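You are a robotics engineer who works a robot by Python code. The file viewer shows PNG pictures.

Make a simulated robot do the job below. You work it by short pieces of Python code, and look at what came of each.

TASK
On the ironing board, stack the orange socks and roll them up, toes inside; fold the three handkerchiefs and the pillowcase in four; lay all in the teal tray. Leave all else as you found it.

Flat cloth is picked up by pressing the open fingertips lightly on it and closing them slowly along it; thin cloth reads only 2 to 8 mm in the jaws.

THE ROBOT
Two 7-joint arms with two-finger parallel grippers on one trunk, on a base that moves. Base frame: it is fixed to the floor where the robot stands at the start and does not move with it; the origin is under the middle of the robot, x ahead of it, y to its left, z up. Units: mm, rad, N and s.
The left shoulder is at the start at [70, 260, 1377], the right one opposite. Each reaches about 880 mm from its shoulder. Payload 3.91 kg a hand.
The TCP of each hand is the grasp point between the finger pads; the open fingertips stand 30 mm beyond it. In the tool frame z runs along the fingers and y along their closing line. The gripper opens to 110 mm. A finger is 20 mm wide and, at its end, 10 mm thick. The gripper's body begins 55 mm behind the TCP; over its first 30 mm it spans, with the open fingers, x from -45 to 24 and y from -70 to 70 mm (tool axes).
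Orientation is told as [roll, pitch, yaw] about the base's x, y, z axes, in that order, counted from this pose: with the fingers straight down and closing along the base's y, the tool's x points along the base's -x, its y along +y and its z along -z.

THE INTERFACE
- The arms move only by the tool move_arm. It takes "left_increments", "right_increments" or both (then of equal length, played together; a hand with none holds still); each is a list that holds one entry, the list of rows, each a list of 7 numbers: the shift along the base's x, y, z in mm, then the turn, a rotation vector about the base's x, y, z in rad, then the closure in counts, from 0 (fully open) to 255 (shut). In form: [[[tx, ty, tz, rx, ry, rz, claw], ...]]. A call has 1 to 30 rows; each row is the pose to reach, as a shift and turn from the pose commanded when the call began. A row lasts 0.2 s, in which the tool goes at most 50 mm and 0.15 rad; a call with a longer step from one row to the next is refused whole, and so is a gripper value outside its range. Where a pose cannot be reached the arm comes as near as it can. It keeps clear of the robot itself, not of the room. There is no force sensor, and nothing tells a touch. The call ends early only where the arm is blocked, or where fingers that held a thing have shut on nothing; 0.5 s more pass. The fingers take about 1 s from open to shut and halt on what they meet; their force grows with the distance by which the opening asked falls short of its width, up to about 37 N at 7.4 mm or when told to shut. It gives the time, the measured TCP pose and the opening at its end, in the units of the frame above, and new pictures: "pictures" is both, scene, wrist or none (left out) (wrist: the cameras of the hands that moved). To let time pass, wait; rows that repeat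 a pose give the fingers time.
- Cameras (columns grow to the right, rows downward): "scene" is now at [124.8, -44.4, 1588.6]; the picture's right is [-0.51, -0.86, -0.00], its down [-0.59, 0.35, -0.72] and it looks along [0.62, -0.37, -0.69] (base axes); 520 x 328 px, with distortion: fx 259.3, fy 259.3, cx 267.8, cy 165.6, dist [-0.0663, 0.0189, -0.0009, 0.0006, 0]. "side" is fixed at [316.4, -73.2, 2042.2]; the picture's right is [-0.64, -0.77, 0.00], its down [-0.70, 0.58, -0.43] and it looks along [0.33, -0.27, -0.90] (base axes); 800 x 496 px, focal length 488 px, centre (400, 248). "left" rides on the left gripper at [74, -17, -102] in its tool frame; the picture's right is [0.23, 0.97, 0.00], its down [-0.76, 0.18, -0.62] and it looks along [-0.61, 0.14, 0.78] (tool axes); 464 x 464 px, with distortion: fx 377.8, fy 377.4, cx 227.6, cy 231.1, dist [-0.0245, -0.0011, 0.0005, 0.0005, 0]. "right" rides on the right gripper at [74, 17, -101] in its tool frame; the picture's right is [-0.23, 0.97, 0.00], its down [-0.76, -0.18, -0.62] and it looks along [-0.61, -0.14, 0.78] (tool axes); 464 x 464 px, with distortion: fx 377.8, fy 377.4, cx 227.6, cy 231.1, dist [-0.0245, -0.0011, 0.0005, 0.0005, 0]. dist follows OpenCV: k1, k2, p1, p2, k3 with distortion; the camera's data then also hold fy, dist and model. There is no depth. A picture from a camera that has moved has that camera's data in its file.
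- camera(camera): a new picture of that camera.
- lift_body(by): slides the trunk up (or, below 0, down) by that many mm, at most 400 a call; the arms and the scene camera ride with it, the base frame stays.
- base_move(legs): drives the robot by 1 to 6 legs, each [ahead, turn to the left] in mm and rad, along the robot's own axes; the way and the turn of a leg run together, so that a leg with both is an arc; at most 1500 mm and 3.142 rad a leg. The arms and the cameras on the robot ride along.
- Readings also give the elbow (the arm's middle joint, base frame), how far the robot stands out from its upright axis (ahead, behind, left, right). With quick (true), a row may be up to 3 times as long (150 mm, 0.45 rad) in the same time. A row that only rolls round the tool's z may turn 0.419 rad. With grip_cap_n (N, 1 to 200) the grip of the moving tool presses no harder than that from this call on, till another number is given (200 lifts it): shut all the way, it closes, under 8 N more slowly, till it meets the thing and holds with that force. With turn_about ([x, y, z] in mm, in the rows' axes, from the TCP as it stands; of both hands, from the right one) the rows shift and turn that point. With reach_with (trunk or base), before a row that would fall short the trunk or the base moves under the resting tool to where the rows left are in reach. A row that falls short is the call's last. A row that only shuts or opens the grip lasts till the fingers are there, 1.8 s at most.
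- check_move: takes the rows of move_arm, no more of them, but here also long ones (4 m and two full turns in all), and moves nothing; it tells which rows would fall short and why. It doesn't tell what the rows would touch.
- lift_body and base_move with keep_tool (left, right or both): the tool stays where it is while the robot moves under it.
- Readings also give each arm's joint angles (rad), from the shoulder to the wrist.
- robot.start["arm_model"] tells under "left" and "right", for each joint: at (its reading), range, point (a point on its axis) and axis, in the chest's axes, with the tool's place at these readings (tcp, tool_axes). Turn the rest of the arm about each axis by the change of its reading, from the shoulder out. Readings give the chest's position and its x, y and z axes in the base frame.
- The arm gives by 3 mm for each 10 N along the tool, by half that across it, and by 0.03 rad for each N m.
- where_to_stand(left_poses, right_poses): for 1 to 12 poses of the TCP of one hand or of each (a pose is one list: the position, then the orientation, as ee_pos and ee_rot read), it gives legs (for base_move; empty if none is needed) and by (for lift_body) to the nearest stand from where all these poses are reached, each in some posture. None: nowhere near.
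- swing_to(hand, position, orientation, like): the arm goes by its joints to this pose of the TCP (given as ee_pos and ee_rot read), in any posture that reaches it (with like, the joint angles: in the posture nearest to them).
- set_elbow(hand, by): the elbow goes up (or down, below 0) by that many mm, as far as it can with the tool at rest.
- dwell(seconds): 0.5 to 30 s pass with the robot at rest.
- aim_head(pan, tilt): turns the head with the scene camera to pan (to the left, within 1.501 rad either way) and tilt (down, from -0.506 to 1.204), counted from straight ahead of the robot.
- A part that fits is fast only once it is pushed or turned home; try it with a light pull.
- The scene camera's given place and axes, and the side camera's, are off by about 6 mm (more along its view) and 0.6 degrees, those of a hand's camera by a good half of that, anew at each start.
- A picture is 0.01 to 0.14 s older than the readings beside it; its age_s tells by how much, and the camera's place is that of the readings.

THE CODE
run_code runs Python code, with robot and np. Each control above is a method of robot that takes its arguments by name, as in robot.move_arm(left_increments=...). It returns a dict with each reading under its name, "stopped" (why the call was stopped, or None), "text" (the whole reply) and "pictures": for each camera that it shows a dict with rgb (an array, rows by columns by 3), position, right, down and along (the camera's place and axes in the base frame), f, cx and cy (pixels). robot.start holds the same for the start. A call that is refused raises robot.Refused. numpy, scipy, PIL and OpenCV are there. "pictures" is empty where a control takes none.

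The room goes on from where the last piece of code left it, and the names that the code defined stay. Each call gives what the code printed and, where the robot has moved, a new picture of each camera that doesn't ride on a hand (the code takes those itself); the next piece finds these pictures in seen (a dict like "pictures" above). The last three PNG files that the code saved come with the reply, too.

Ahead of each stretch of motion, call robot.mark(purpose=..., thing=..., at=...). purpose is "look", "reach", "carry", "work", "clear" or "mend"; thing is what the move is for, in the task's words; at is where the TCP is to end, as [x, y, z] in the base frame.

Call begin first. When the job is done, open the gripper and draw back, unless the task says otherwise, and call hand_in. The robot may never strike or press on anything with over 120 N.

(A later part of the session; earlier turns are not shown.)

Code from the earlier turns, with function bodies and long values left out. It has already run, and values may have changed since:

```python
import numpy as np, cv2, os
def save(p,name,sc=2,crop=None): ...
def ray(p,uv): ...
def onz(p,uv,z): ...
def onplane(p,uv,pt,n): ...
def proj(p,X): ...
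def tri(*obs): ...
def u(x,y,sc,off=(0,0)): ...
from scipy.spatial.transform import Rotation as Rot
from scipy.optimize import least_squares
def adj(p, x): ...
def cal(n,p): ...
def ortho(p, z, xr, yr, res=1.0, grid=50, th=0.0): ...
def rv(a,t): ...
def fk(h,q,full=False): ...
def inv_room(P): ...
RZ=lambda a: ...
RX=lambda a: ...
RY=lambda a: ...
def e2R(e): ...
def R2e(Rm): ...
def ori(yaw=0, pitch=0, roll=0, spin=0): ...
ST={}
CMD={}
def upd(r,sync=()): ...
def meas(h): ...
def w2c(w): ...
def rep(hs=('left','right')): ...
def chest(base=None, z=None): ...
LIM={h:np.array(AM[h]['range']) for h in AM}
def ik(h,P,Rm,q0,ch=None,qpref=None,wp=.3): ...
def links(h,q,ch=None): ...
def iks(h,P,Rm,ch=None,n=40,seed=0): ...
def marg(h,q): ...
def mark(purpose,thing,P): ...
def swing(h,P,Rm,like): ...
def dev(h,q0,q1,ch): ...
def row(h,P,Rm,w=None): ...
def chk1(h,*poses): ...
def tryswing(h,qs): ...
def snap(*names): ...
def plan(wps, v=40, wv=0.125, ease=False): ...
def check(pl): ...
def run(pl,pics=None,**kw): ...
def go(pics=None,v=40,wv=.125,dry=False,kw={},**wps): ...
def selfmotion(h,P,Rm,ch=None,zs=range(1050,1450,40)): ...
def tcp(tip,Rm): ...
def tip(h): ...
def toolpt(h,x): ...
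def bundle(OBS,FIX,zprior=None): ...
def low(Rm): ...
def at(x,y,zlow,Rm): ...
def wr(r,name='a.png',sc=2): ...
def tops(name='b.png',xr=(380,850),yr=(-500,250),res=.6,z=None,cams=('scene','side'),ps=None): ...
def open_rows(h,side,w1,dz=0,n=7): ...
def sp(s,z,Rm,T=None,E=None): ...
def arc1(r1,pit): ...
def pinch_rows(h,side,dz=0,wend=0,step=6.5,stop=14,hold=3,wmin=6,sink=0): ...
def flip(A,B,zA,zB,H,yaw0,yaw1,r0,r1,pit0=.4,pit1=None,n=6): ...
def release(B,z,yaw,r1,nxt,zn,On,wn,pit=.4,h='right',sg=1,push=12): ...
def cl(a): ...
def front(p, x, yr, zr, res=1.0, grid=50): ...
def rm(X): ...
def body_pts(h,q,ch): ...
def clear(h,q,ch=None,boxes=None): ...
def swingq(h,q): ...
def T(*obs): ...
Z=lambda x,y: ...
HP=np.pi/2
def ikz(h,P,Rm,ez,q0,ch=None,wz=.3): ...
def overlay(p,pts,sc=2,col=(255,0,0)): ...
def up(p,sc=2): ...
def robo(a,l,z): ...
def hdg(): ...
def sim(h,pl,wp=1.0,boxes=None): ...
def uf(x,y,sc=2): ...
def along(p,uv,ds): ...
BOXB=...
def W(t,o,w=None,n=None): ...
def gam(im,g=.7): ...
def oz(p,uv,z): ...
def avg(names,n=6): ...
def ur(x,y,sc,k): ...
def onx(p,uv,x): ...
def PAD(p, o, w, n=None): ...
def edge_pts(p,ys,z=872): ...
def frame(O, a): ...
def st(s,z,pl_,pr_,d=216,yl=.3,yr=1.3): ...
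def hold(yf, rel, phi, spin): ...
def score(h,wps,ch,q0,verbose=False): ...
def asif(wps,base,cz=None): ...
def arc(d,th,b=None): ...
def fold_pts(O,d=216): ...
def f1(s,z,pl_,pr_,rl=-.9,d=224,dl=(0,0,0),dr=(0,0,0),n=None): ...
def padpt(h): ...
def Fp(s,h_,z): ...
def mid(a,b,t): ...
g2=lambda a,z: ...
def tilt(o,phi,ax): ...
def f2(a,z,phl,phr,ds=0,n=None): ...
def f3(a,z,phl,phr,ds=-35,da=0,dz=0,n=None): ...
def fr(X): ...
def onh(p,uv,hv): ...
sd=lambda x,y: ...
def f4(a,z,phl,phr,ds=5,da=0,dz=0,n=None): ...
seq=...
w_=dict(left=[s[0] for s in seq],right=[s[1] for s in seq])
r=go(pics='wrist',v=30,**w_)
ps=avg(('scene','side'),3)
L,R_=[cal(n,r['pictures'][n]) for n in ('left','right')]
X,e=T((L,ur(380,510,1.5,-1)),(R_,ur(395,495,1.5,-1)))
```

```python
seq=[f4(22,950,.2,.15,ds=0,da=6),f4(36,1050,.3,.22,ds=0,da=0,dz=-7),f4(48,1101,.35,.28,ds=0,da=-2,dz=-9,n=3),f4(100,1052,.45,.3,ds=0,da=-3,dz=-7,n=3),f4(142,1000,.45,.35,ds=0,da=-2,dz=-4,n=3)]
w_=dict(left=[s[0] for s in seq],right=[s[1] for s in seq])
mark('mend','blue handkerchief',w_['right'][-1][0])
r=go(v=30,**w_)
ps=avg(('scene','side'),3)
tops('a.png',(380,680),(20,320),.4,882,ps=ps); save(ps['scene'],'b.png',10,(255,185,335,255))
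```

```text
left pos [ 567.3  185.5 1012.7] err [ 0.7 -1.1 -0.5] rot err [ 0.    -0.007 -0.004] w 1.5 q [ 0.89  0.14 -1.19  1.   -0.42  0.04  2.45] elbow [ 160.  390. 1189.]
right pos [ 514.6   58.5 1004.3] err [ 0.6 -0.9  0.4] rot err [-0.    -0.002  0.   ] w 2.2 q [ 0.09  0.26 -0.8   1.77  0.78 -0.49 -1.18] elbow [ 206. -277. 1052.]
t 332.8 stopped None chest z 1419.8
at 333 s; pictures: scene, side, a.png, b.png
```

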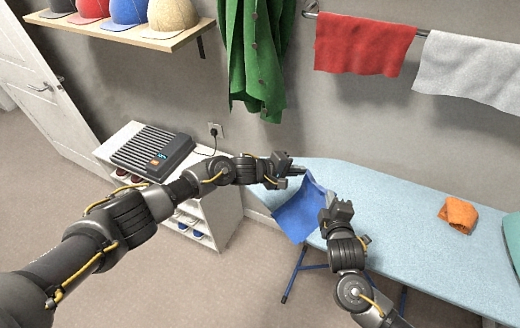

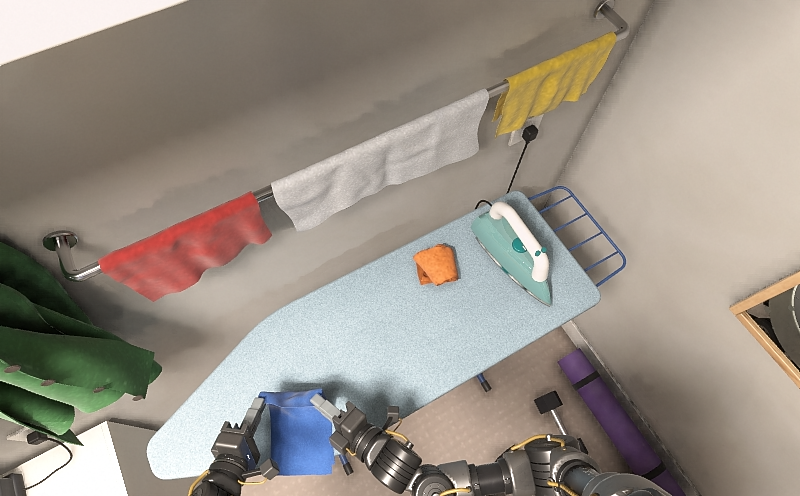

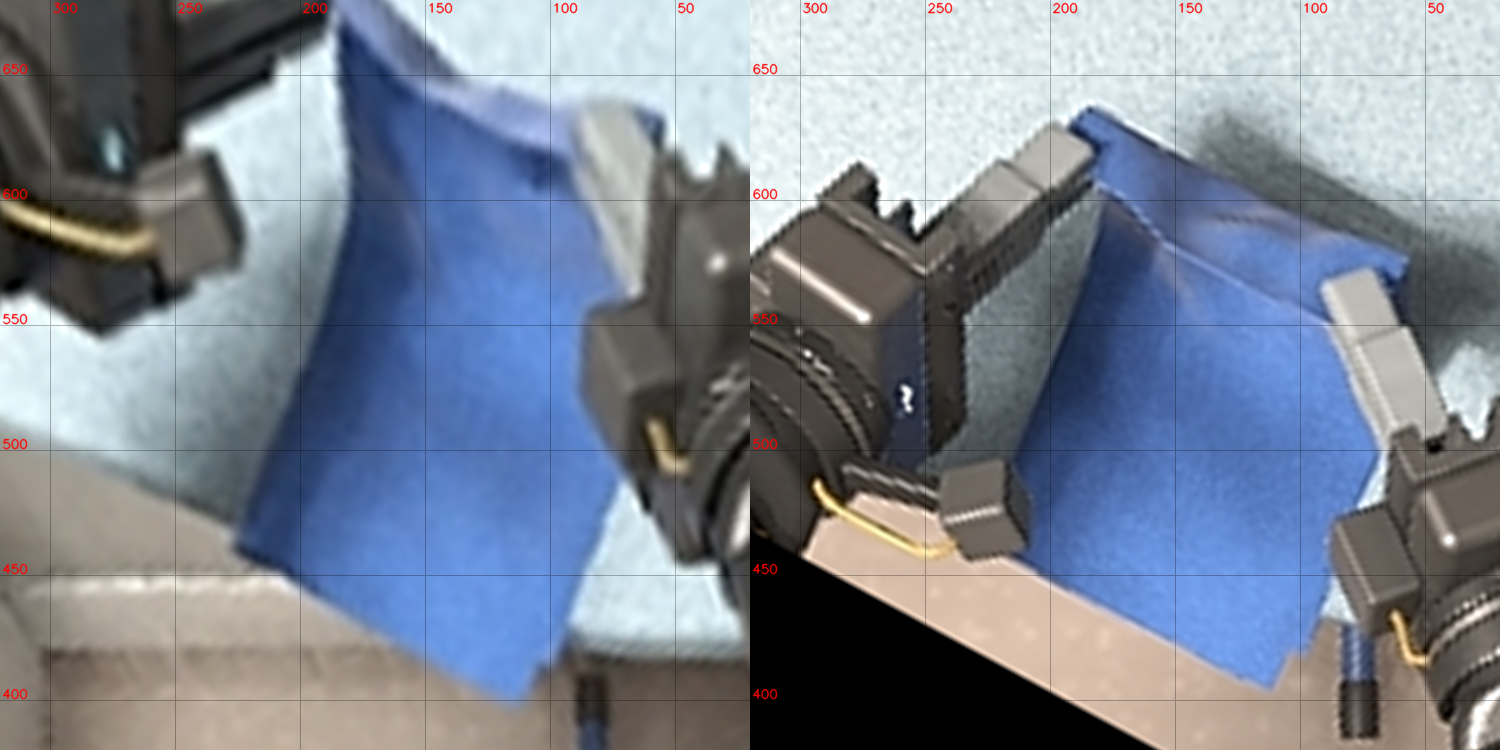

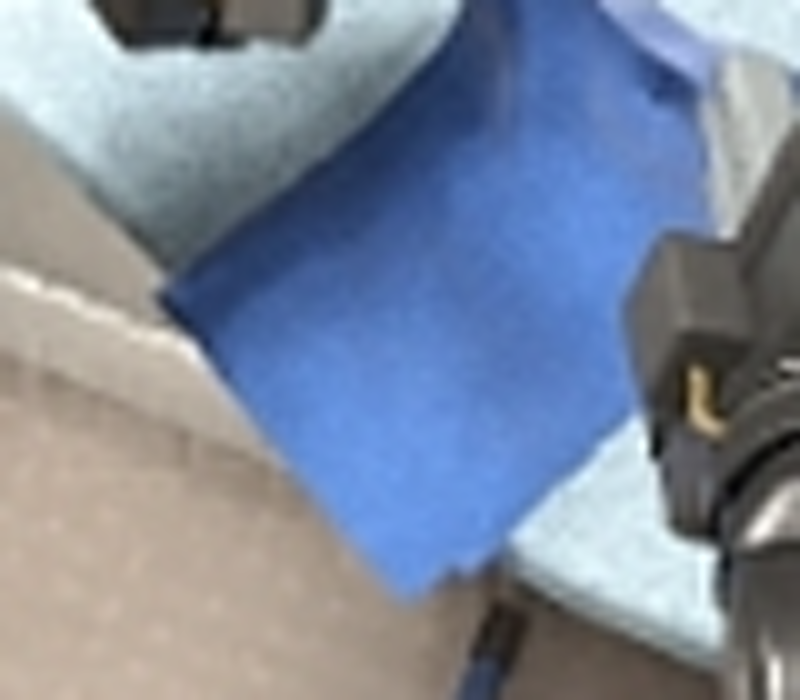

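```python
seq=[f4(85,960,.35,.28,ds=-1,da=3),f4(37,914,.2,.15,ds=-2,da=5),f4(12,893,.1,.1,ds=-2,da=5,n=2)]
w_=dict(left=[s[0] for s in seq],right=[s[1] for s in seq])
mark('work','blue handkerchief',w_['right'][-1][0])
r=go(v=25,**w_)
pL,oL=padpt('left'),CMD['left'][1]; pR,oR=padpt('right'),CMD['right'][1]
fl=lambda o:(o[:,2]*[1,1,0])/np.linalg.norm(o[:2,2])
wl_=[PAD(pL,oL,16,2),PAD(pL-22*fl(oL)-[0,0,2],oL,24,2),PAD(pL-45*fl(oL)+[0,0,10],oL,30)]
wr_=[PAD(pR,oR,16,2),PAD(pR-26*fl(oR)-[0,0,2],oR,24,2),PAD(pR-50*fl(oR)+[0,-10,10],oR,30)]
mark('clear','blue handkerchief',wr_[-1][0])
r=go(pics='wrist',left=wl_,right=wr_)
ps=avg(('scene','side'),3)
tops('a.png',(380,680),(20,320),.4,884,ps=ps); save(gam(np.rot90(r['pictures']['right']['rgb'],-1)),'b.png',1.5); save(gam(np.rot90(r['pictures']['left']['rgb'],-1)),'c.png',1.5)
```

```text
left pos [442.5 233.7 896.3] err [-0.1 -1.  -0.2] rot err [-0.002  0.001  0.002] w 1.5 q [ 0.52  0.26 -1.15  0.9  -0.1   0.58  2.12] elbow [  46.  389. 1104.]
right pos [398.2 102.9 896.8] err [ 0.2 -1.4  1.1] rot err [-0.001  0.006  0.002] w 2.2 q [-0.03 -0.   -0.94  1.23  0.99  0.12 -1.22] elbow [ 119. -203. 1041.]
t 334.8 stopped None chest z 1419.8
left pos [408.4 260.5 921.5] err [ 0.1 -0.7  1.1] rot err [0.001 0.004 0.002] w 29.6 q [ 0.49  0.43 -1.16  1.15 -0.06  0.49  2.18] elbow [   2.  434. 1111.]
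right pos [354.5  73.3 920.1] err [ 0.9 -0.9  0.5] rot err [0.001 0.005 0.003] w 30.3 q [-0.13  0.08 -1.03  1.44  1.08  0.09 -1.3 ] elbow [  95. -247. 1042.]
t 337.2 stopped None chest z 1420.2
at 337 s; pictures: scene, side, a.png, b.png, c.png
```

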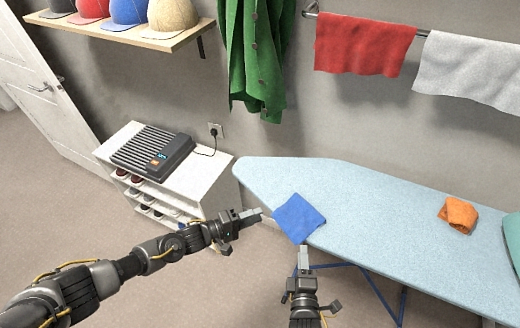

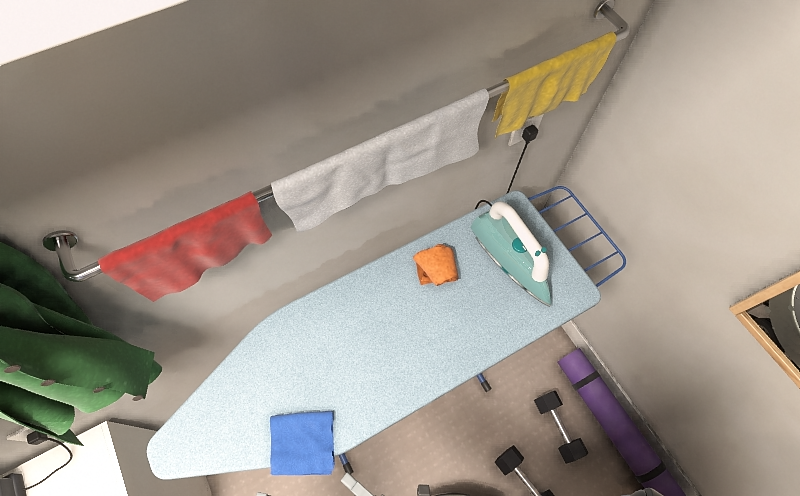

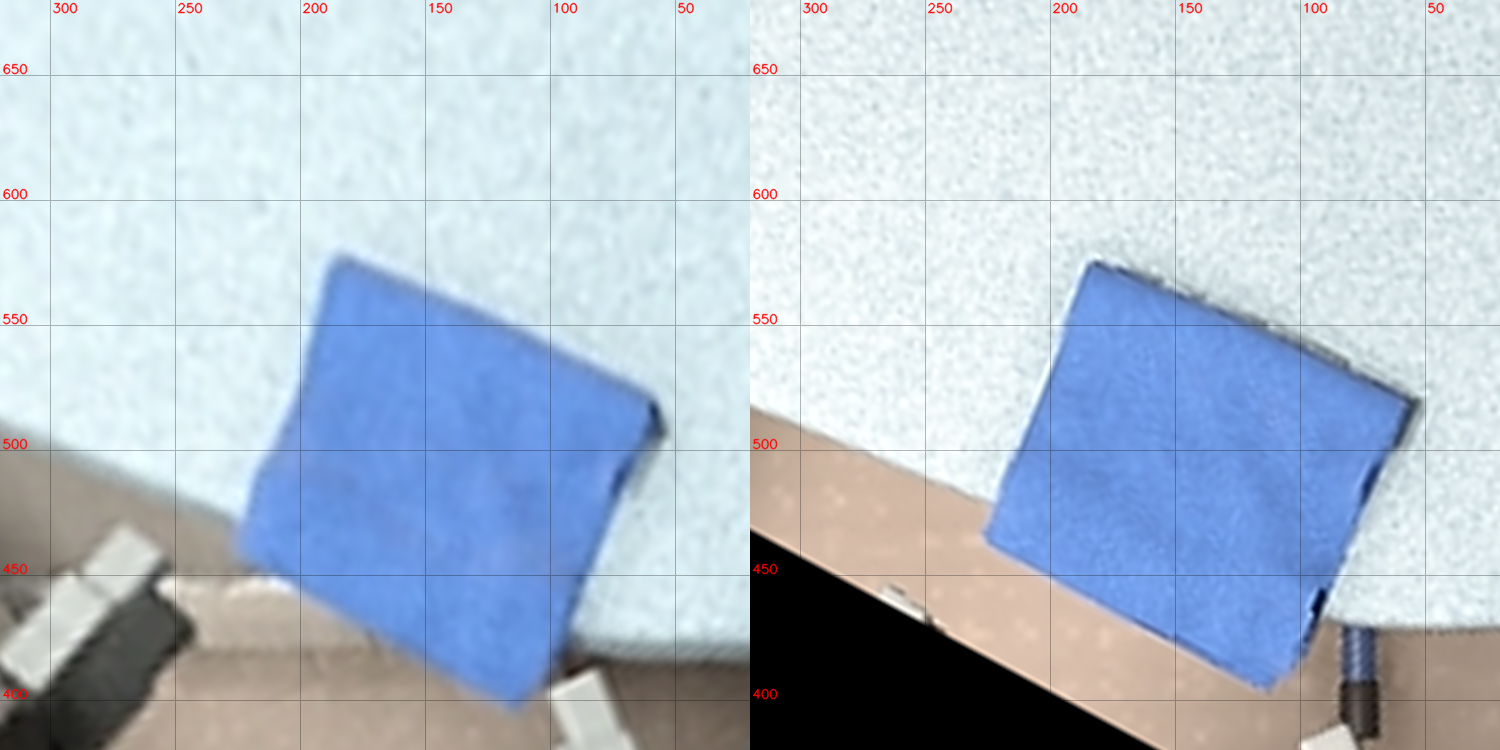

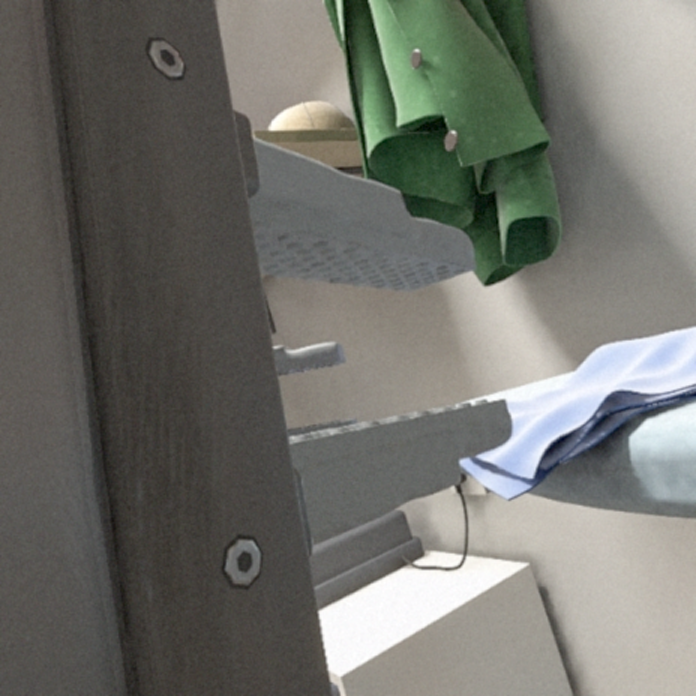

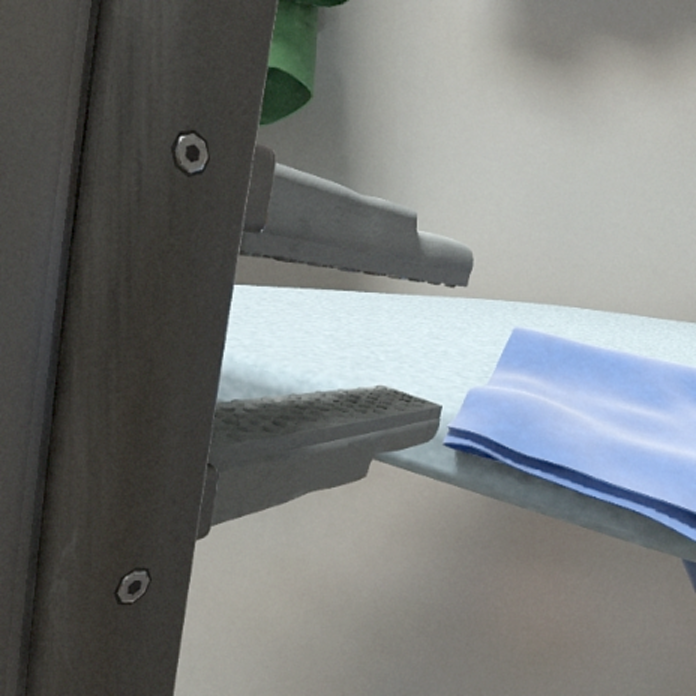

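```python
print(ST['trunk travel left (down, up)'],ST['stands out'])
def torso(h,q):
    P,Rm,pts,_=fk(h,q,True); d=999
    for a,b,t0 in ((pts[1],pts[3],.6),(pts[3],pts[4],0),(pts[4],pts[5],0)):
        for t in np.linspace(t0,1,4):
            p=a+(b-a)*t; d=min(d,np.hypot(max(p[0]-105,-120-p[0],0),max(abs(p[1])-115,0)))
    return d
def ik2(h,P,Rm,q0,ch,wp=.5):
    c,A=ch; Pt=A.T@(np.array(P,float)-c);Rt=A.T@Rm; lo,hi=LIM[h].T; qp=np.array(q0,float); m_=(lo+hi)/2; hf=(hi-lo)/2
    def f(q):
        p,a,pts,_=fk(h,q,True)
        e=pts[3]; d=np.hypot(max(e[0]-105,-120-e[0],0),max(abs(e[1])-115,0))
        return np.r_[(p-Pt),300*Rot.from_matrix(a@Rt.T).as_rotvec(),wp*(q-qp),1.0*((q-m_)/hf)**4,.03*max(0,115-d)]
    o=least_squares(f,np.clip(q0,lo+.02,hi-.02),bounds=(lo+.01,hi-.01),max_nfev=25)
    return o.x,float(np.linalg.norm(o.fun[:6]))
def score(h,wps,ch,q0,verbose=False):
    q=np.array(q0); worst=9
    for P,o,*_ in wps:
        q,e=ik2(h,P,o,q,ch); td=torso(h,q)
        m=min(marg(h,q),(td-72)/100,abs(abs(q[5])-1.57)*.7,(q[3]-.35)*.7)-e/10
        worst=min(worst,m)
        if verbose: print('    ',q.round(2),round(e,1),round(td),round(m,2),links(h,q,ch)[1].round(),clear(h,q,ch,BOXB))
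    return round(float(worst),2)
def fold1(y0,d,rn,rf,ph0,ph1,L=265):
    out={'left':[],'right':[]}
    for s,z,t,pf in ((-10,900+L,0,.5),(80,815+L,.2,.55),(165,1000,.5,.65),(110,990,.7,.65),(17,894,1,.65)):
        out['right'].append(W((424,y0-s,z),hold(-HP,rn,ph0+(ph1-ph0)*t,-HP)))
        out['left'].append(W((424+d,y0-s,z),hold(-HP,rf,pf,-HP)))
    return out
def fold2(y0,yl=-.6,yr=.2,wd=135):
    out={'left':[],'right':[]}
    for x,z,ph in ((426,884,0),(400,1140,.25),(460,1100,.35),(555,1000,.45),(426,892,.1)):
        out['left'].append(W((x,y0-14,z),hold(0,yl,ph,-HP))); out['right'].append(W((x,y0-wd+12,z),hold(0,yr,ph,-HP)))
    return out
import time; t0=time.time()
QL1=[1.0,.5,-1.3,1.6,-.5,-.1,2.5]; QR1=[0,.2,-.8,2.1,.3,-.8,-.3]; QL2=[.1,.3,-1,1.4,.8,.2,1.9]; QR2=[0,.3,-1.1,1.5,.7,.3,-1.2]
F2=fold2(0)
for ph in ((2.0,1.1),(1.4,.9),(.4,.5)):
  F1=fold1(0,240,.9,.25,*ph)
  for b in ((-30,130,-.1),(-30,130,-.3),(0,180,-.3),(0,180,-.5),(20,250,-.5),(37,335,-.8)):
    ch=chest(b,1400)
    print(ph,b,score('right',F1['right'],ch,QR1),score('left',F1['left'],ch,QL1),'|',score('right',F2['right'],ch,QR2),score('left',F2['left'],ch,QL2))
print(time.time()-t0)
```

```text
[-930.0, 10.0] [560.0, 280.0, 470.0, 340.0]
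(2.0, 1.1) (-30, 130, -0.1) -0.51 -2.47 | -0.74 -0.02
(2.0, 1.1) (-30, 130, -0.3) -0.08 0.16 | 0.1 -0.26
(2.0, 1.1) (0, 180, -0.3) -2.78 0.1 | 0.06 -0.26
(2.0, 1.1) (0, 180, -0.5) -4.11 0.33 | 0.2 -0.43
(2.0, 1.1) (20, 250, -0.5) -5.25 0.28 | 0.23 -0.37
(2.0, 1.1) (37, 335, -0.8) -7.07 0.23 | 0.29 -0.53
(1.4, 0.9) (-30, 130, -0.1) -1.55 -2.47 | -0.74 -0.02
(1.4, 0.9) (-30, 130, -0.3) -0.11 0.16 | 0.1 -0.26
(1.4, 0.9) (0, 180, -0.3) 0.01 0.1 | 0.06 -0.26
(1.4, 0.9) (0, 180, -0.5) -0.0 0.33 | 0.2 -0.43
(1.4, 0.9) (20, 250, -0.5) 0.0 0.28 | 0.23 -0.37
(1.4, 0.9) (37, 335, -0.8) 0.07 0.23 | 0.29 -0.53
(0.4, 0.5) (-30, 130, -0.1) -4.35 -2.47 | -0.74 -0.02
(0.4, 0.5) (-30, 130, -0.3) -5.11 0.16 | 0.1 -0.26
(0.4, 0.5) (0, 180, -0.3) -2.54 0.1 | 0.06 -0.26
(0.4, 0.5) (0, 180, -0.5) -3.17 0.33 | 0.2 -0.43
(0.4, 0.5) (20, 250, -0.5) -0.72 0.28 | 0.23 -0.37
(0.4, 0.5) (37, 335, -0.8) -0.07 0.23 | 0.29 -0.53
10.966265439987183
at 337 s; pictures: none, as the robot has not moved
```

```python
import time
ps=avg(('scene','side'),4)
save(ps['scene'],'a.png',2); save(ps['side'],'b.png',2)
rep()
```

```text
left pos [408.4 260.5 921.5] err [ 0.1 -0.7  1.1] rot err [0.001 0.004 0.002] w 29.6 q [ 0.49  0.43 -1.16  1.15 -0.06  0.49  2.18] elbow [   2.  434. 1111.]
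right pos [354.5  73.3 920.1] err [ 0.9 -0.9  0.5] rot err [0.001 0.005 0.003] w 30.3 q [-0.13  0.08 -1.03  1.44  1.08  0.09 -1.3 ] elbow [  95. -247. 1042.]
t 337.2 stopped None chest z 1420.2
at 337 s; pictures: a.png, b.png
```

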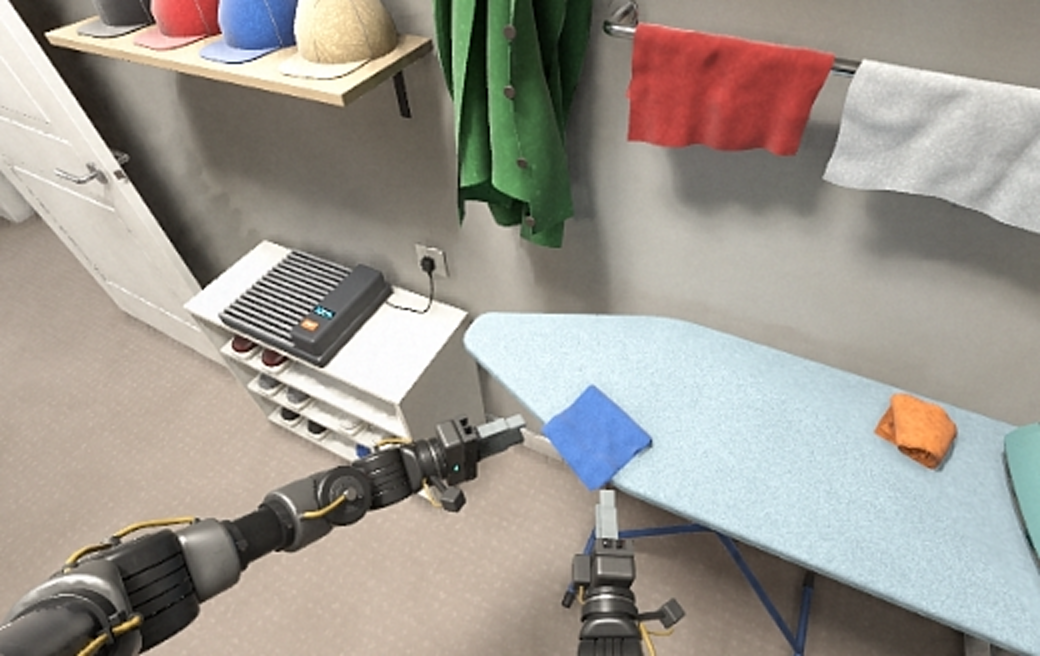

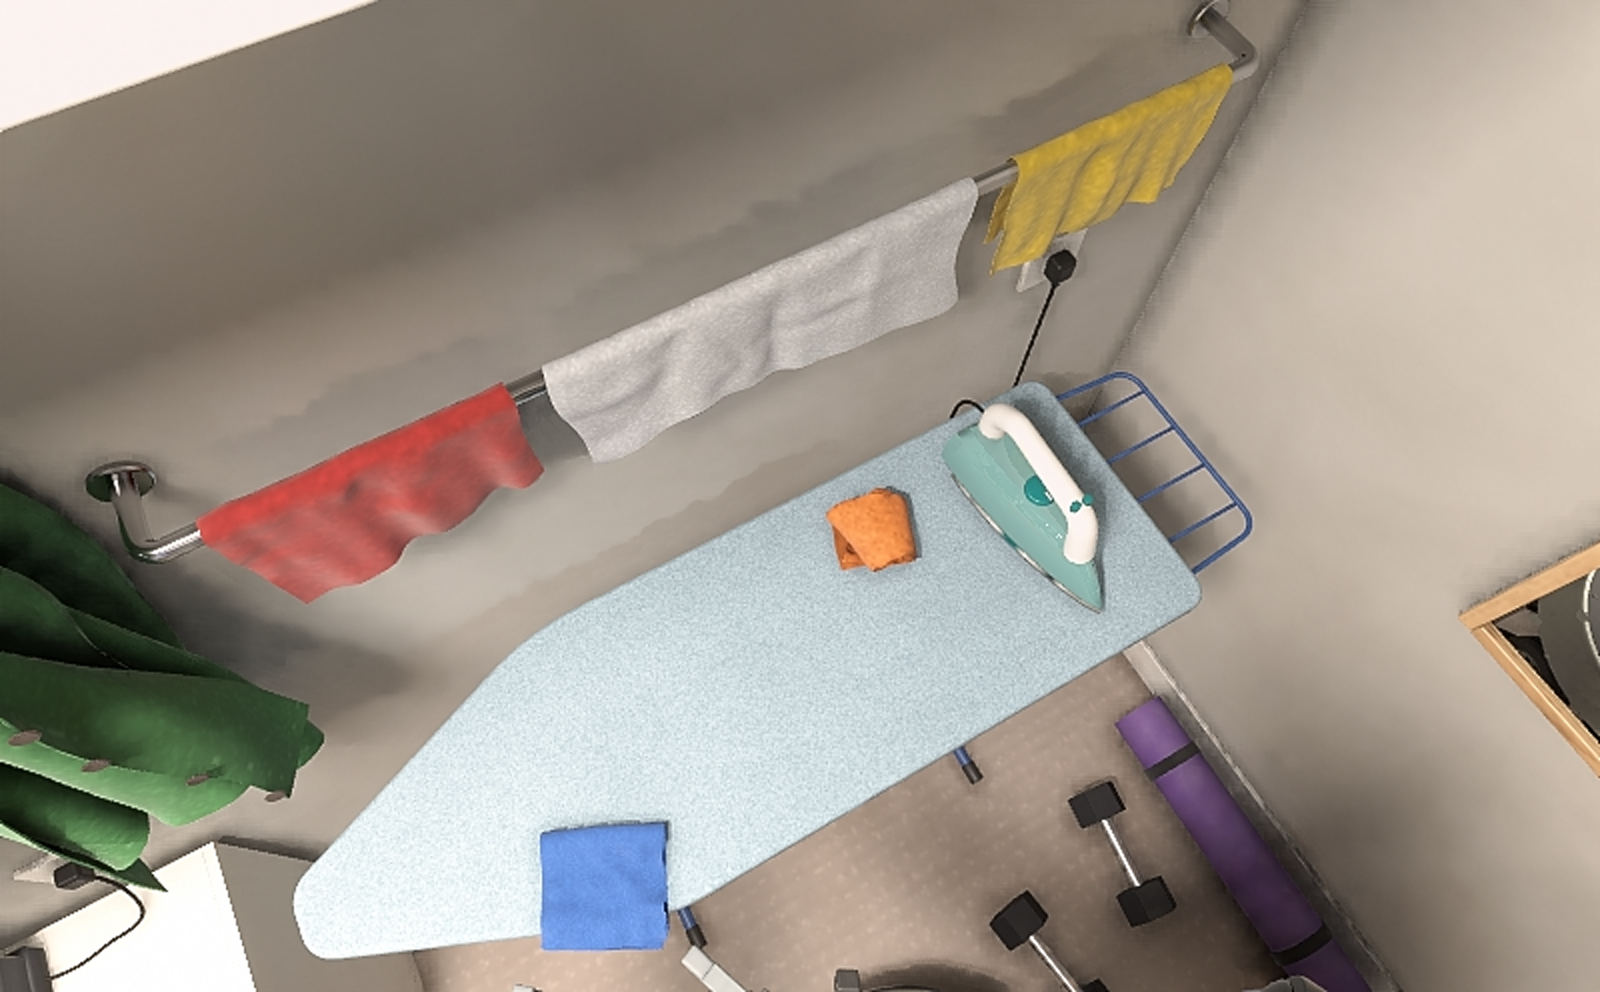

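```python
sc_,sd_=cal('scene',ps['scene']),cal('side',ps['side'])
save(ps['scene'],'a.png',6,(300,0,440,100)); save(ps['side'],'b.png',5,(80,170,310,320))
print(T((sc_,u(628,140,2)),(sd_,u(307,602,2))),T((sc_,u(797,155,2)),(sd_,u(543,468,2))))
print(T((sc_,u(640,24,2)),(sd_,u(200,520,2))),T((sc_,u(833,56,2)),(sd_,u(502,384,2))))
print(LIM)
```

```text
(array([ 775.9,  232.9, 1230.8]), [0.0, 0.0]) (array([ 782. ,    1.1, 1262.8]), [1.2, 1.2])
(array([ 787.5,  238. , 1387.4]), [1.3, 1.3]) (array([ 793.8,    1.1, 1386.1]), [0.3, 0.3])
{'left': array([[-1.1519,  2.9671],
       [-0.4014,  2.5656],
       [-2.5656,  2.5656],
       [ 0.0349,  2.5133],
       [-1.4661,  1.4661],
       [-2.0071,  2.0071],
       [-3.002 ,  3.002 ]]), 'right': array([[-1.1519,  2.9671],
       [-0.4014,  2.5656],
       [-2.5656,  2.5656],
       [ 0.0349,  2.5133],
       [-1.4661,  1.4661],
       [-2.0071,  2.0071],
       [-3.002 ,  3.002 ]])}
at 337 s; pictures: a.png, b.png
```

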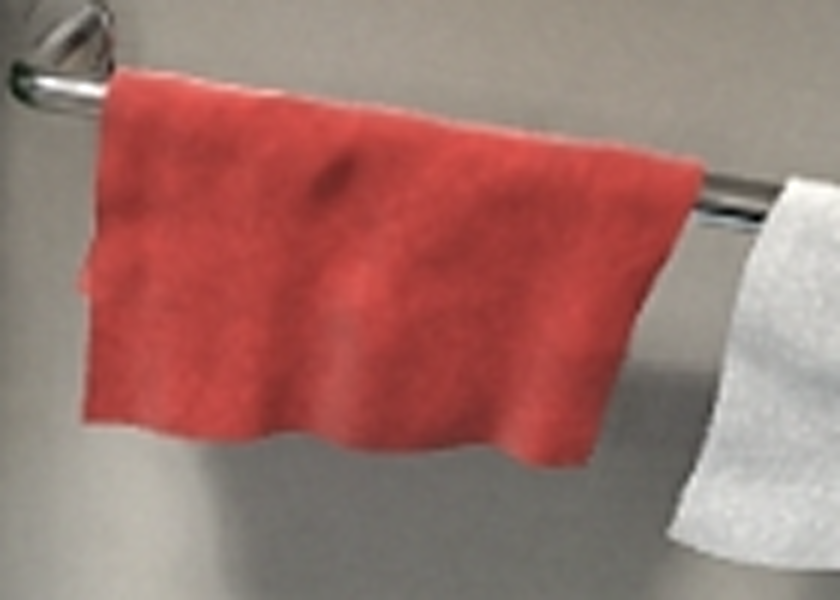

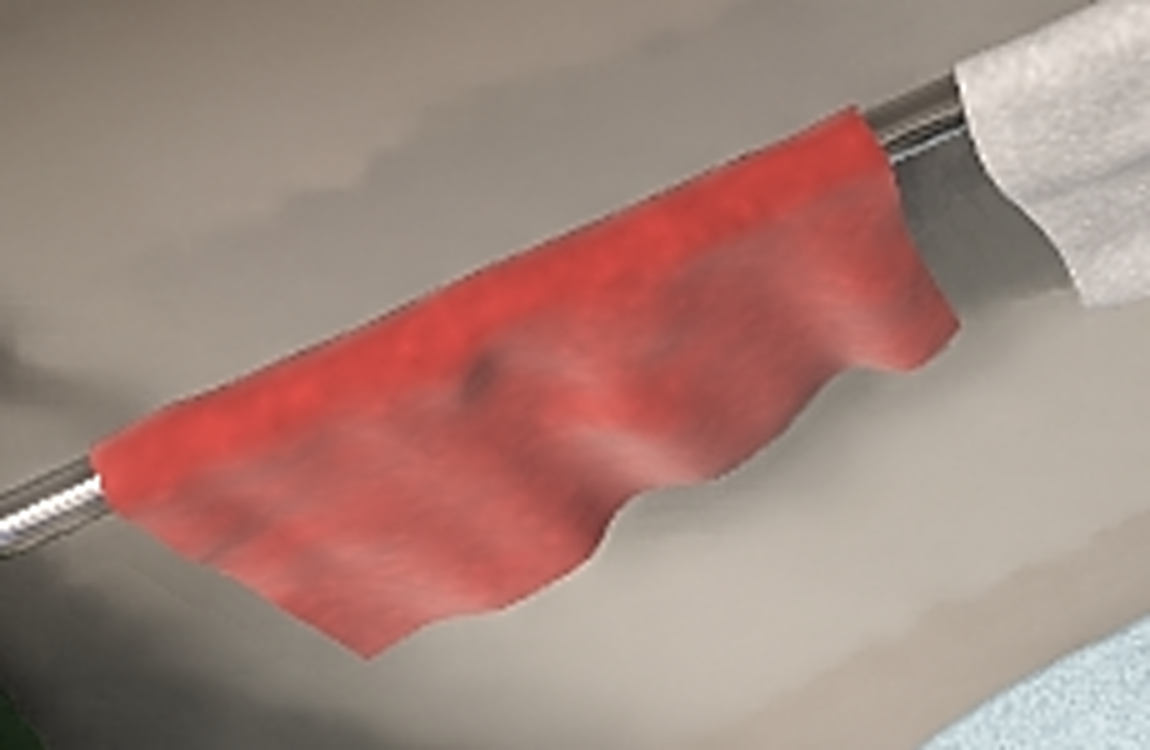

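```python
t0=time.time()
def f1(y0,d,rn,rf,pn,pf,sl=-HP,sr=-HP,L=262):
    out={'left':[],'right':[]}
    for s,z,t in ((-10,900+L,0),(80,815+L,.2),(182,995,.5),(110,975,.7),(19,894,1)):
        out['right'].append(W((424,y0-s,z),hold(-HP,rn,pn[0]+(pn[1]-pn[0])*t,sr)))
        out['left'].append(W((424+d,y0-s,z),hold(-HP,rf,pf[0]+(pf[1]-pf[0])*t,sl)))
    return out
print(QL1,QR1,QL2,QR2)
for base in ((49,335,-.83),(0,300,-.83),(30,260,-.7),(0,220,-.6),(-40,300,-1.0),(60,400,-1.0)):
    ch=chest(base,1400); res=[]
    for rn in (.5,.9):
        for pn in ((.9,.65),(1.3,.9)):
            w=f1(0,238,rn,0,pn,(.65,.65)); res.append((rn,pn,score('right',w['right'],ch,QR1)))
    res2=[]
    for rf in (-.3,0,.3,.6):
        w=f1(0,238,.9,rf,(1,1),(.65,.65)); res2.append((rf,score('left',w['left'],ch,QL1)))
    print(base,res,res2)
print(time.time()-t0)
```

```text
[1.0, 0.5, -1.3, 1.6, -0.5, -0.1, 2.5] [0, 0.2, -0.8, 2.1, 0.3, -0.8, -0.3] [0.1, 0.3, -1, 1.4, 0.8, 0.2, 1.9] [0, 0.3, -1.1, 1.5, 0.7, 0.3, -1.2]
(49, 335, -0.83) [(0.5, (0.9, 0.65), -2.17), (0.5, (1.3, 0.9), -1.74), (0.9, (0.9, 0.65), 0.08), (0.9, (1.3, 0.9), 0.04)] [(-0.3, -1.37), (0, 0.09), (0.3, 0.01), (0.6, 0.08)]
(0, 300, -0.83) [(0.5, (0.9, 0.65), -0.96), (0.5, (1.3, 0.9), -0.08), (0.9, (0.9, 0.65), 0.06), (0.9, (1.3, 0.9), 0.01)] [(-0.3, -2.16), (0, 0.15), (0.3, 0.11), (0.6, 0.11)]
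(30, 260, -0.7) [(0.5, (0.9, 0.65), -5.66), (0.5, (1.3, 0.9), -3.64), (0.9, (0.9, 0.65), -4.14), (0.9, (1.3, 0.9), 0.12)] [(-0.3, -0.9), (0, 0.15), (0.3, 0.06), (0.6, 0.07)]
(0, 220, -0.6) [(0.5, (0.9, 0.65), -6.71), (0.5, (1.3, 0.9), -4.08), (0.9, (0.9, 0.65), -4.96), (0.9, (1.3, 0.9), 0.07)] [(-0.3, -2.76), (0, 0.09), (0.3, 0.18), (0.6, 0.18)]
(-40, 300, -1.0) [(0.5, (0.9, 0.65), -2.11), (0.5, (1.3, 0.9), -2.83), (0.9, (0.9, 0.65), 0.07), (0.9, (1.3, 0.9), 0.08)] [(-0.3, -1.31), (0, 0.2), (0.3, 0.11), (0.6, 0.17)]
(60, 400, -1.0) [(0.5, (0.9, 0.65), 0.02), (0.5, (1.3, 0.9), 0.04), (0.9, (0.9, 0.65), 0.1), (0.9, (1.3, 0.9), 0.02)] [(-0.3, -1.27), (0, 0.05), (0.3, 0.0), (0.6, 0.14)]
7.965698957443237
at 337 s; pictures: none, as the robot has not moved
```

```python
for base,cz in (((49,335,-.83),1400),((60,380,-1.0),1400),((60,380,-1.0),1320)):
    ch=chest(base,cz); print(base,cz)
    for rn,pn in ((.9,(.9,.65)),(1.15,(.9,.5))):
        w=f1(0,238,rn,.3,pn,(.65,.65)); print(' R',rn,pn); score('right',w['right'],ch,QR1,True)
    print(' L'); score('left',w['left'],ch,QL1,True)
```

```text
(49, 335, -0.83) 1400
 R 0.9 (0.9, 0.65)
     [ 1.32  0.14 -1.98  2.2   0.7  -1.69  0.35] 0.0 209 0.08 [ 133. -176. 1295.] {'board': 254, 'iron': 468, 'rail': 385, 'wall': 435, 'coat': 338}
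     [ 1.1   0.35 -1.92  2.    0.69 -1.3   0.18] 0.0 260 0.19 [  45. -199. 1226.] {'board': 168, 'iron': 366, 'rail': 431, 'wall': 435, 'coat': 399}
     [ 0.97  0.47 -1.79  1.68  0.47 -0.91  0.26] 0.0 269 0.46 [ -11. -200. 1195.] {'board': 85, 'iron': 262, 'rail': 472, 'wall': 435, 'coat': 484}
     [ 0.76  0.34 -1.74  1.68  0.84 -0.94 -0.2 ] 0.0 233 0.44 [   1. -140. 1130.] {'board': 64, 'iron': 333, 'rail': 484, 'wall': 435, 'coat': 431}
     [ 0.44  0.11 -1.64  1.39  1.04 -0.68 -0.51] 0.0 142 0.43 [   3.  -16. 1055.] {'board': 0, 'iron': 425, 'rail': 537, 'wall': 435, 'coat': 398}
 R 1.15 (0.9, 0.5)
     [ 0.25 -0.02 -1.    2.23  0.81 -1.11 -1.12] 0.0 115 0.28 [   4.   49. 1039.] {'board': 254, 'iron': 472, 'rail': 386, 'wall': 436, 'coat': 358}
     [ 0.33  0.31 -0.92  1.99  0.24 -0.79 -0.43] 0.0 205 0.52 [ -72.  -54. 1058.] {'board': 167, 'iron': 366, 'rail': 431, 'wall': 436, 'coat': 420}
     [ 0.38  0.4  -0.9   1.62  0.15 -0.39 -0.35] 0.0 227 0.8 [ -86.  -89. 1075.] {'board': 82, 'iron': 263, 'rail': 484, 'wall': 436, 'coat': 508}
     [ 0.28  0.31 -1.    1.65  0.37 -0.39 -0.6 ] 0.0 203 0.71 [ -83.  -42. 1051.] {'board': 61, 'iron': 335, 'rail': 497, 'wall': 436, 'coat': 458}
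     [ 0.17  0.14 -1.15  1.38  0.61 -0.12 -0.78] 0.0 120 0.48 [ -62.   35. 1029.] {'board': 0, 'iron': 428, 'rail': 557, 'wall': 436, 'coat': 427}
 L
     [ 0.81  0.71 -0.57  1.94 -1.11 -0.76  2.99] 0.0 304 0.01 [ 618.  443. 1213.] {'board': 249, 'iron': 477, 'rail': 90, 'wall': 179, 'coat': -36}
     [ 0.7   0.44 -0.58  1.58 -0.69 -0.81  2.42] 0.0 259 0.53 [ 562.  378. 1150.] {'board': 165, 'iron': 367, 'rail': 159, 'wall': 187, 'coat': 16}
     [ 0.8   0.18 -0.72  1.01 -0.33 -0.57  2.08] 0.0 222 0.46 [ 517.  281. 1155.] {'board': 83, 'iron': 258, 'rail': 235, 'wall': 187, 'coat': 74}
     [ 0.61  0.3  -0.59  1.28 -0.37 -0.63  2.04] 0.0 227 0.65 [ 513.  353. 1113.] {'board': 63, 'iron': 330, 'rail': 255, 'wall': 187, 'coat': 61}
     [ 0.39  0.41 -0.56  1.33 -0.28 -0.46  1.97] 0.0 235 0.69 [ 496.  433. 1083.] {'board': -10, 'iron': 421, 'rail': 321, 'wall': 187, 'coat': 47}
(60, 380, -1.0) 1400
 R 0.9 (0.9, 0.65)
     [ 0.81  0.12 -1.31  2.09  0.2  -1.47 -0.  ] 0.0 204 0.07 [  16.  -63. 1143.] {'board': 254, 'iron': 472, 'rail': 385, 'wall': 435, 'coat': 338}
     [ 0.74  0.27 -1.28  1.86  0.11 -1.08  0.03] 0.0 224 0.34 [ -43.  -76. 1132.] {'board': 168, 'iron': 366, 'rail': 431, 'wall': 435, 'coat': 399}
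     [ 0.74  0.31 -1.28  1.48  0.12 -0.67  0.01] 0.0 230 0.63 [ -56.  -82. 1134.] {'board': 85, 'iron': 262, 'rail': 472, 'wall': 435, 'coat': 484}
     [ 0.64  0.25 -1.4   1.54  0.42 -0.74 -0.22] 0.0 209 0.58 [ -50.  -45. 1103.] {'board': 64, 'iron': 333, 'rail': 484, 'wall': 435, 'coat': 431}
     [ 0.45  0.07 -1.52  1.32  0.74 -0.56 -0.46] 0.0 156 0.47 [ -29.   44. 1058.] {'board': 0, 'iron': 425, 'rail': 537, 'wall': 435, 'coat': 398}
 R 1.15 (0.9, 0.5)
     [ 0.45  0.11 -0.96  2.1   0.02 -1.08 -0.28] 0.0 170 0.34 [ -36.   21. 1066.] {'board': 254, 'iron': 472, 'rail': 386, 'wall': 436, 'coat': 358}
     [ 0.46  0.25 -0.92  1.82 -0.05 -0.69 -0.24] 0.0 201 0.62 [ -80.  -11. 1075.] {'board': 167, 'iron': 366, 'rail': 431, 'wall': 436, 'coat': 420}
     [ 0.54  0.28 -0.95  1.39 -0.02 -0.26 -0.3 ] 0.0 212 0.68 [ -76.  -36. 1092.] {'board': 82, 'iron': 263, 'rail': 484, 'wall': 436, 'coat': 508}
     [ 0.43  0.24 -1.05  1.48  0.18 -0.3  -0.48] 0.0 195 0.64 [ -82.    3. 1067.] {'board': 61, 'iron': 335, 'rail': 497, 'wall': 436, 'coat': 458}
     [ 0.29  0.1  -1.21  1.26  0.46 -0.08 -0.69] 0.0 152 0.5 [ -64.   75. 1040.] {'board': 0, 'iron': 428, 'rail': 557, 'wall': 436, 'coat': 427}
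 L
     [ 0.61  0.57 -0.09  1.98 -1.46 -0.91  2.99] 1.0 281 -0.09 [ 599.  394. 1155.] {'board': 215, 'iron': 476, 'rail': 82, 'wall': 169, 'coat': -25}
     [ 0.56  0.45 -0.32  1.65 -0.71 -0.91  2.34] 0.0 255 0.46 [ 560.  370. 1123.] {'board': 164, 'iron': 367, 'rail': 164, 'wall': 187, 'coat': 17}
     [ 0.71  0.26 -0.53  1.09 -0.29 -0.65  2.01] 0.0 229 0.52 [ 526.  285. 1137.] {'board': 83, 'iron': 258, 'rail': 240, 'wall': 187, 'coat': 64}
     [ 0.52  0.36 -0.44  1.35 -0.33 -0.69  2.02] 0.0 234 0.61 [ 528.  357. 1102.] {'board': 62, 'iron': 330, 'rail': 258, 'wall': 187, 'coat': 49}
     [ 0.29  0.47 -0.46  1.41 -0.21 -0.51  2.  ] 0.0 245 0.74 [ 520.  443. 1080.] {'board': -10, 'iron': 421, 'rail': 322, 'wall': 187, 'coat': 37}
(60, 380, -1.0) 1320
 R 0.9 (0.9, 0.65)
     [ 0.75 -0.04 -1.05  2.15  0.2  -1.67 -0.28] 0.0 174 0.07 [  60.  -22. 1055.] {'board': 254, 'iron': 472, 'rail': 385, 'wall': 435, 'coat': 338}
     [ 0.54  0.06 -0.77  1.98 -0.19 -1.28 -0.23] 0.0 173 0.2 [  -6.    0. 1007.] {'board': 168, 'iron': 366, 'rail': 431, 'wall': 435, 'coat': 399}
     [ 0.57  0.2  -0.79  1.66 -0.14 -0.87 -0.27] 0.0 202 0.49 [ -46.  -34. 1016.] {'board': 85, 'iron': 262, 'rail': 472, 'wall': 435, 'coat': 484}
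     [ 0.51  0.18 -1.04  1.76  0.28 -0.91 -0.49] 0.0 190 0.46 [-50. -10. 999.] {'board': 64, 'iron': 333, 'rail': 484, 'wall': 435, 'coat': 431}
     [ 0.36  0.08 -1.29  1.61  0.72 -0.69 -0.79] 0.0 149 0.48 [-43.  62. 968.] {'board': 0, 'iron': 425, 'rail': 537, 'wall': 435, 'coat': 398}
 R 1.15 (0.9, 0.5)
     [ 0.77  0.05 -0.79  2.18 -1.02 -1.26  0.78] 0.0 195 0.21 [  32.  -52. 1062.] {'board': 254, 'iron': 472, 'rail': 386, 'wall': 436, 'coat': 358}
     [ 0.56  0.23 -0.83  1.97 -0.27 -0.89 -0.06] 0.0 206 0.47 [ -58.  -36. 1015.] {'board': 167, 'iron': 366, 'rail': 431, 'wall': 436, 'coat': 420}
     [ 0.58  0.31 -0.85  1.6  -0.15 -0.47 -0.24] 0.0 222 0.71 [ -80.  -54. 1024.] {'board': 82, 'iron': 263, 'rail': 484, 'wall': 436, 'coat': 508}
     [ 0.47  0.27 -0.98  1.71  0.1  -0.53 -0.47] 0.0 204 0.67 [-85. -14. 996.] {'board': 61, 'iron': 335, 'rail': 497, 'wall': 436, 'coat': 458}
     [ 0.3   0.16 -1.17  1.57  0.43 -0.33 -0.78] 0.0 165 0.56 [-82.  59. 963.] {'board': 0, 'iron': 428, 'rail': 557, 'wall': 436, 'coat': 427}
 L
     [ 0.74  0.63 -0.1   1.96 -1.46 -0.81  2.99] 40.4 295 -4.03 [ 626.  386. 1112.] {'board': 173, 'iron': 462, 'rail': 81, 'wall': 153, 'coat': -45}
     [ 0.73  0.46 -0.26  1.71 -1.13 -0.99  2.7 ] 0.0 267 0.31 [ 587.  336. 1085.] {'board': 145, 'iron': 367, 'rail': 144, 'wall': 170, 'coat': -4}
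     [ 0.77  0.29 -0.48  1.27 -0.48 -0.83  2.14] 0.0 241 0.52 [ 546.  282. 1076.] {'board': 83, 'iron': 258, 'rail': 239, 'wall': 187, 'coat': 48}
     [ 0.58  0.38 -0.35  1.52 -0.56 -0.87  2.18] 0.0 244 0.49 [ 545.  348. 1039.] {'board': 63, 'iron': 330, 'rail': 256, 'wall': 187, 'coat': 43}
     [ 0.28  0.45 -0.25  1.63 -0.45 -0.74  2.04] 0.0 243 0.58 [516. 442. 997.] {'board': -10, 'iron': 421, 'rail': 329, 'wall': 187, 'coat': 57}
at 337 s; pictures: none, as the robot has not moved
```

```python
def chain(phases):
    # phases: list of (base, chest z, {hand: wps}); gives rows as if done from the present stand
    out={'left':[],'right':[]}
    for base,cz,w in phases:
        for h in out: out[h]+=asif(w[h],base,cz)
    return out
def model(phases,verbose=True):
    for h in ('left','right'):
        q=np.array(ST[h+'_joint angles']); c0,A0=chest(); prev=(A0.T@(CMD[h][0]-c0),A0.T@CMD[h][1]); print(h)
        for base,cz,w in phases:
            ch=chest(base,cz); c,A=ch; print('  base',np.round(base,2))
            for P,o,*_ in w[h]:
                cur=(A.T@(P-c),A.T@o); n=int(max(1,np.linalg.norm(cur[0]-prev[0])/90,np.linalg.norm(Rot.from_matrix(cur[1]@prev[1].T).as_rotvec())/.25)); worst=9
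                for t in np.arange(1,n+1)/n:
                    q,e=ik2(h,c+A@(prev[0]+(cur[0]-prev[0])*t),A@mid(prev[1],cur[1],t),q,ch); td=torso(h,q)
                    worst=min(worst,min(marg(h,q),(td-72)/100,abs(abs(q[5])-1.57)*.7,(q[3]-.35)*.7)-e/10)
                prev=cur; cl=clear(h,q,ch,BOXB); k=min((k for k in cl if k!='board'),key=cl.get)
                print('    ',(P+30*o[:,2]).round(),q.round(2),'m',round(worst,2),'elb',links(h,q,ch)[1].round(),'board',cl['board'],k,cl[k])
def chk(w):
    return robot.check_move(**{h+'_increments':[[row(h,x[0],x[1],30) for x in v]] for h,v in w.items()})['text']
B1=(120,110,.25); B2=(45,240,-.95); y0=-110
oL=hold(0,.15,-.65,-HP); oR=hold(0,.7,-.65,-HP)
pick={'left':[W((700,221,1190),oL),W((776,221,1255),oL),W((600,221,1330),hold(0,.2,-.1,-HP)),W((540,221,1290),hold(0,.25,.5,-HP))],
      'right':[W((705,-20,1220),oR),W((778,13,1285),oR),W((600,-10,1330),hold(0,.75,-.1,-HP)),W((540,-17,1290),hold(0,.9,.5,-HP))]}
def f1(y0,d,rn,rf,pn,pf,L=262):
    out={'left':[],'right':[]}
    for s,z,t in ((0,890+L,0),(80,815+L,.2),(182,995,.5),(110,975,.7),(19,894,1)):
        out['right'].append(W((424,y0-s,z),hold(-HP,rn[0]+(rn[1]-rn[0])*t,pn[0]+(pn[1]-pn[0])*t,-HP)))
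        out['left'].append(W((424+d,y0-s,z),hold(-HP,rf,pf[0]+(pf[1]-pf[0])*t,-HP)))
    return out
ph=[(B1,1420,pick),(B2,1420,f1(y0,238,(1.1,.95),.25,(.9,.55),(.85,.65)))]
model(ph); print(chk(chain(ph)))
```

```text
left
  base [120.   110.     0.25]
     [ 700.  221. 1190.] [ 0.33 -0.18 -1.    1.24  1.    0.49  1.81] m 0.22 elb [ 278.  322. 1078.] board 110 coat 77
     [ 776.  221. 1255.] [ 0.54 -0.25 -0.96  1.1   0.98  0.36  1.85] m 0.15 elb [ 348.  315. 1121.] board 165 wall 65
     [ 600.  221. 1330.] [ 0.32 -0.33 -1.2   2.27  1.46 -0.4   0.55] m -0.08 elb [ 279.  264. 1094.] board 202 coat 107
     [ 540.  221. 1290.] [-0.03 -0.39 -1.14  2.43  1.46 -0.42  0.19] m -11.57 elb [ 167.  215. 1081.] board 272 coat 128
  base [ 45.   240.    -0.95]
     [ 662. -110. 1152.] [ 0.56 -0.02  0.09  1.9   0.81 -1.8   0.23] m -9.71 elb [ 424.  147. 1115.] board 176 rail 116
     [ 662. -190. 1077.] [ 0.62 -0.35  0.48  1.6   0.37 -1.38  0.24] m 0.05 elb [ 340.   79. 1143.] board 168 rail 157
     [ 662. -292.  995.] [ 0.66 -0.16  0.3   1.03 -0.15 -0.89  0.95] m 0.24 elb [ 402.   97. 1143.] board 85 iron 146
     [ 662. -220.  975.] [ 0.47 -0.1   0.33  1.28 -0.42 -0.91  1.15] m 0.3 elb [ 391.  157. 1098.] board 64 wall 182
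     [ 662. -129.  894.] [ 0.27  0.    0.41  1.27 -0.62 -0.65  1.24] m 0.4 elb [ 384.  237. 1064.] board -10 coat 174
right
  base [120.   110.     0.25]
     [ 705.  -20. 1220.] [ 0.12  0.88 -0.76  1.94  0.61  0.36 -1.24] m 0.02 elb [ 372. -382. 1168.] board 165 wall 135
     [ 778.   13. 1285.] [ 0.38  0.83 -0.74  1.87  0.46  0.2  -1.16] m 0.64 elb [ 435. -351. 1176.] board 220 rail 52
     [ 600.  -10. 1330.] [-0.17  0.99 -0.09  2.5   0.   -0.29 -0.71] m -5.52 elb [ 324. -430. 1207.] board 284 rail 132
     [ 540.  -17. 1290.] [-1.14  1.49  0.78  2.5  -0.06 -0.07  0.14] m -7.76 elb [ 348. -491. 1397.] board 344 rail 168
  base [ 45.   240.    -0.95]
     [ 424. -110. 1152.] [-1.14  2.56  0.81  2.39  0.05 -0.72  1.25] m -20.15 elb [-102. -328. 1537.] board 381 iron 384
     [ 424. -190. 1077.] [-1.14  2.56  0.65  2.26  0.15 -0.63  1.14] m -22.08 elb [-105. -330. 1533.] board 344 iron 329
     [ 424. -292.  995.] [-1.14  2.56  0.51  2.11  0.21 -0.53  1.05] m -26.03 elb [-108. -331. 1530.] board 319 iron 285
     [ 424. -220.  975.] [-1.14  2.56  0.53  2.22  0.18 -0.62  0.99] m -29.4 elb [-108. -331. 1530.] board 324 iron 308
     [ 424. -129.  894.] [-1.14  2.56  0.5   2.33  0.17 -0.68  0.91] m -38.8 elb [-108. -331. 1530.] board 329 iron 337
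left hand would fall short: row 3, 4, 5, 6, 7, 8, 9 (row 3: the arm would meet the robot's body; short by 41.0 mm and 0.105 rad; another posture of the arm reaches the last pose; with reach_with the robot looks for a place from which the rows are in reach)
right hand would fall short: row 3, 4, 5 (row 3: joint 4 at its end (1 is at the shoulder); short by 54.0 mm and 0.157 rad; another posture of the arm reaches the last pose; with reach_with the robot looks for a place from which the rows are in reach)
at 337 s; pictures: scene, side
```

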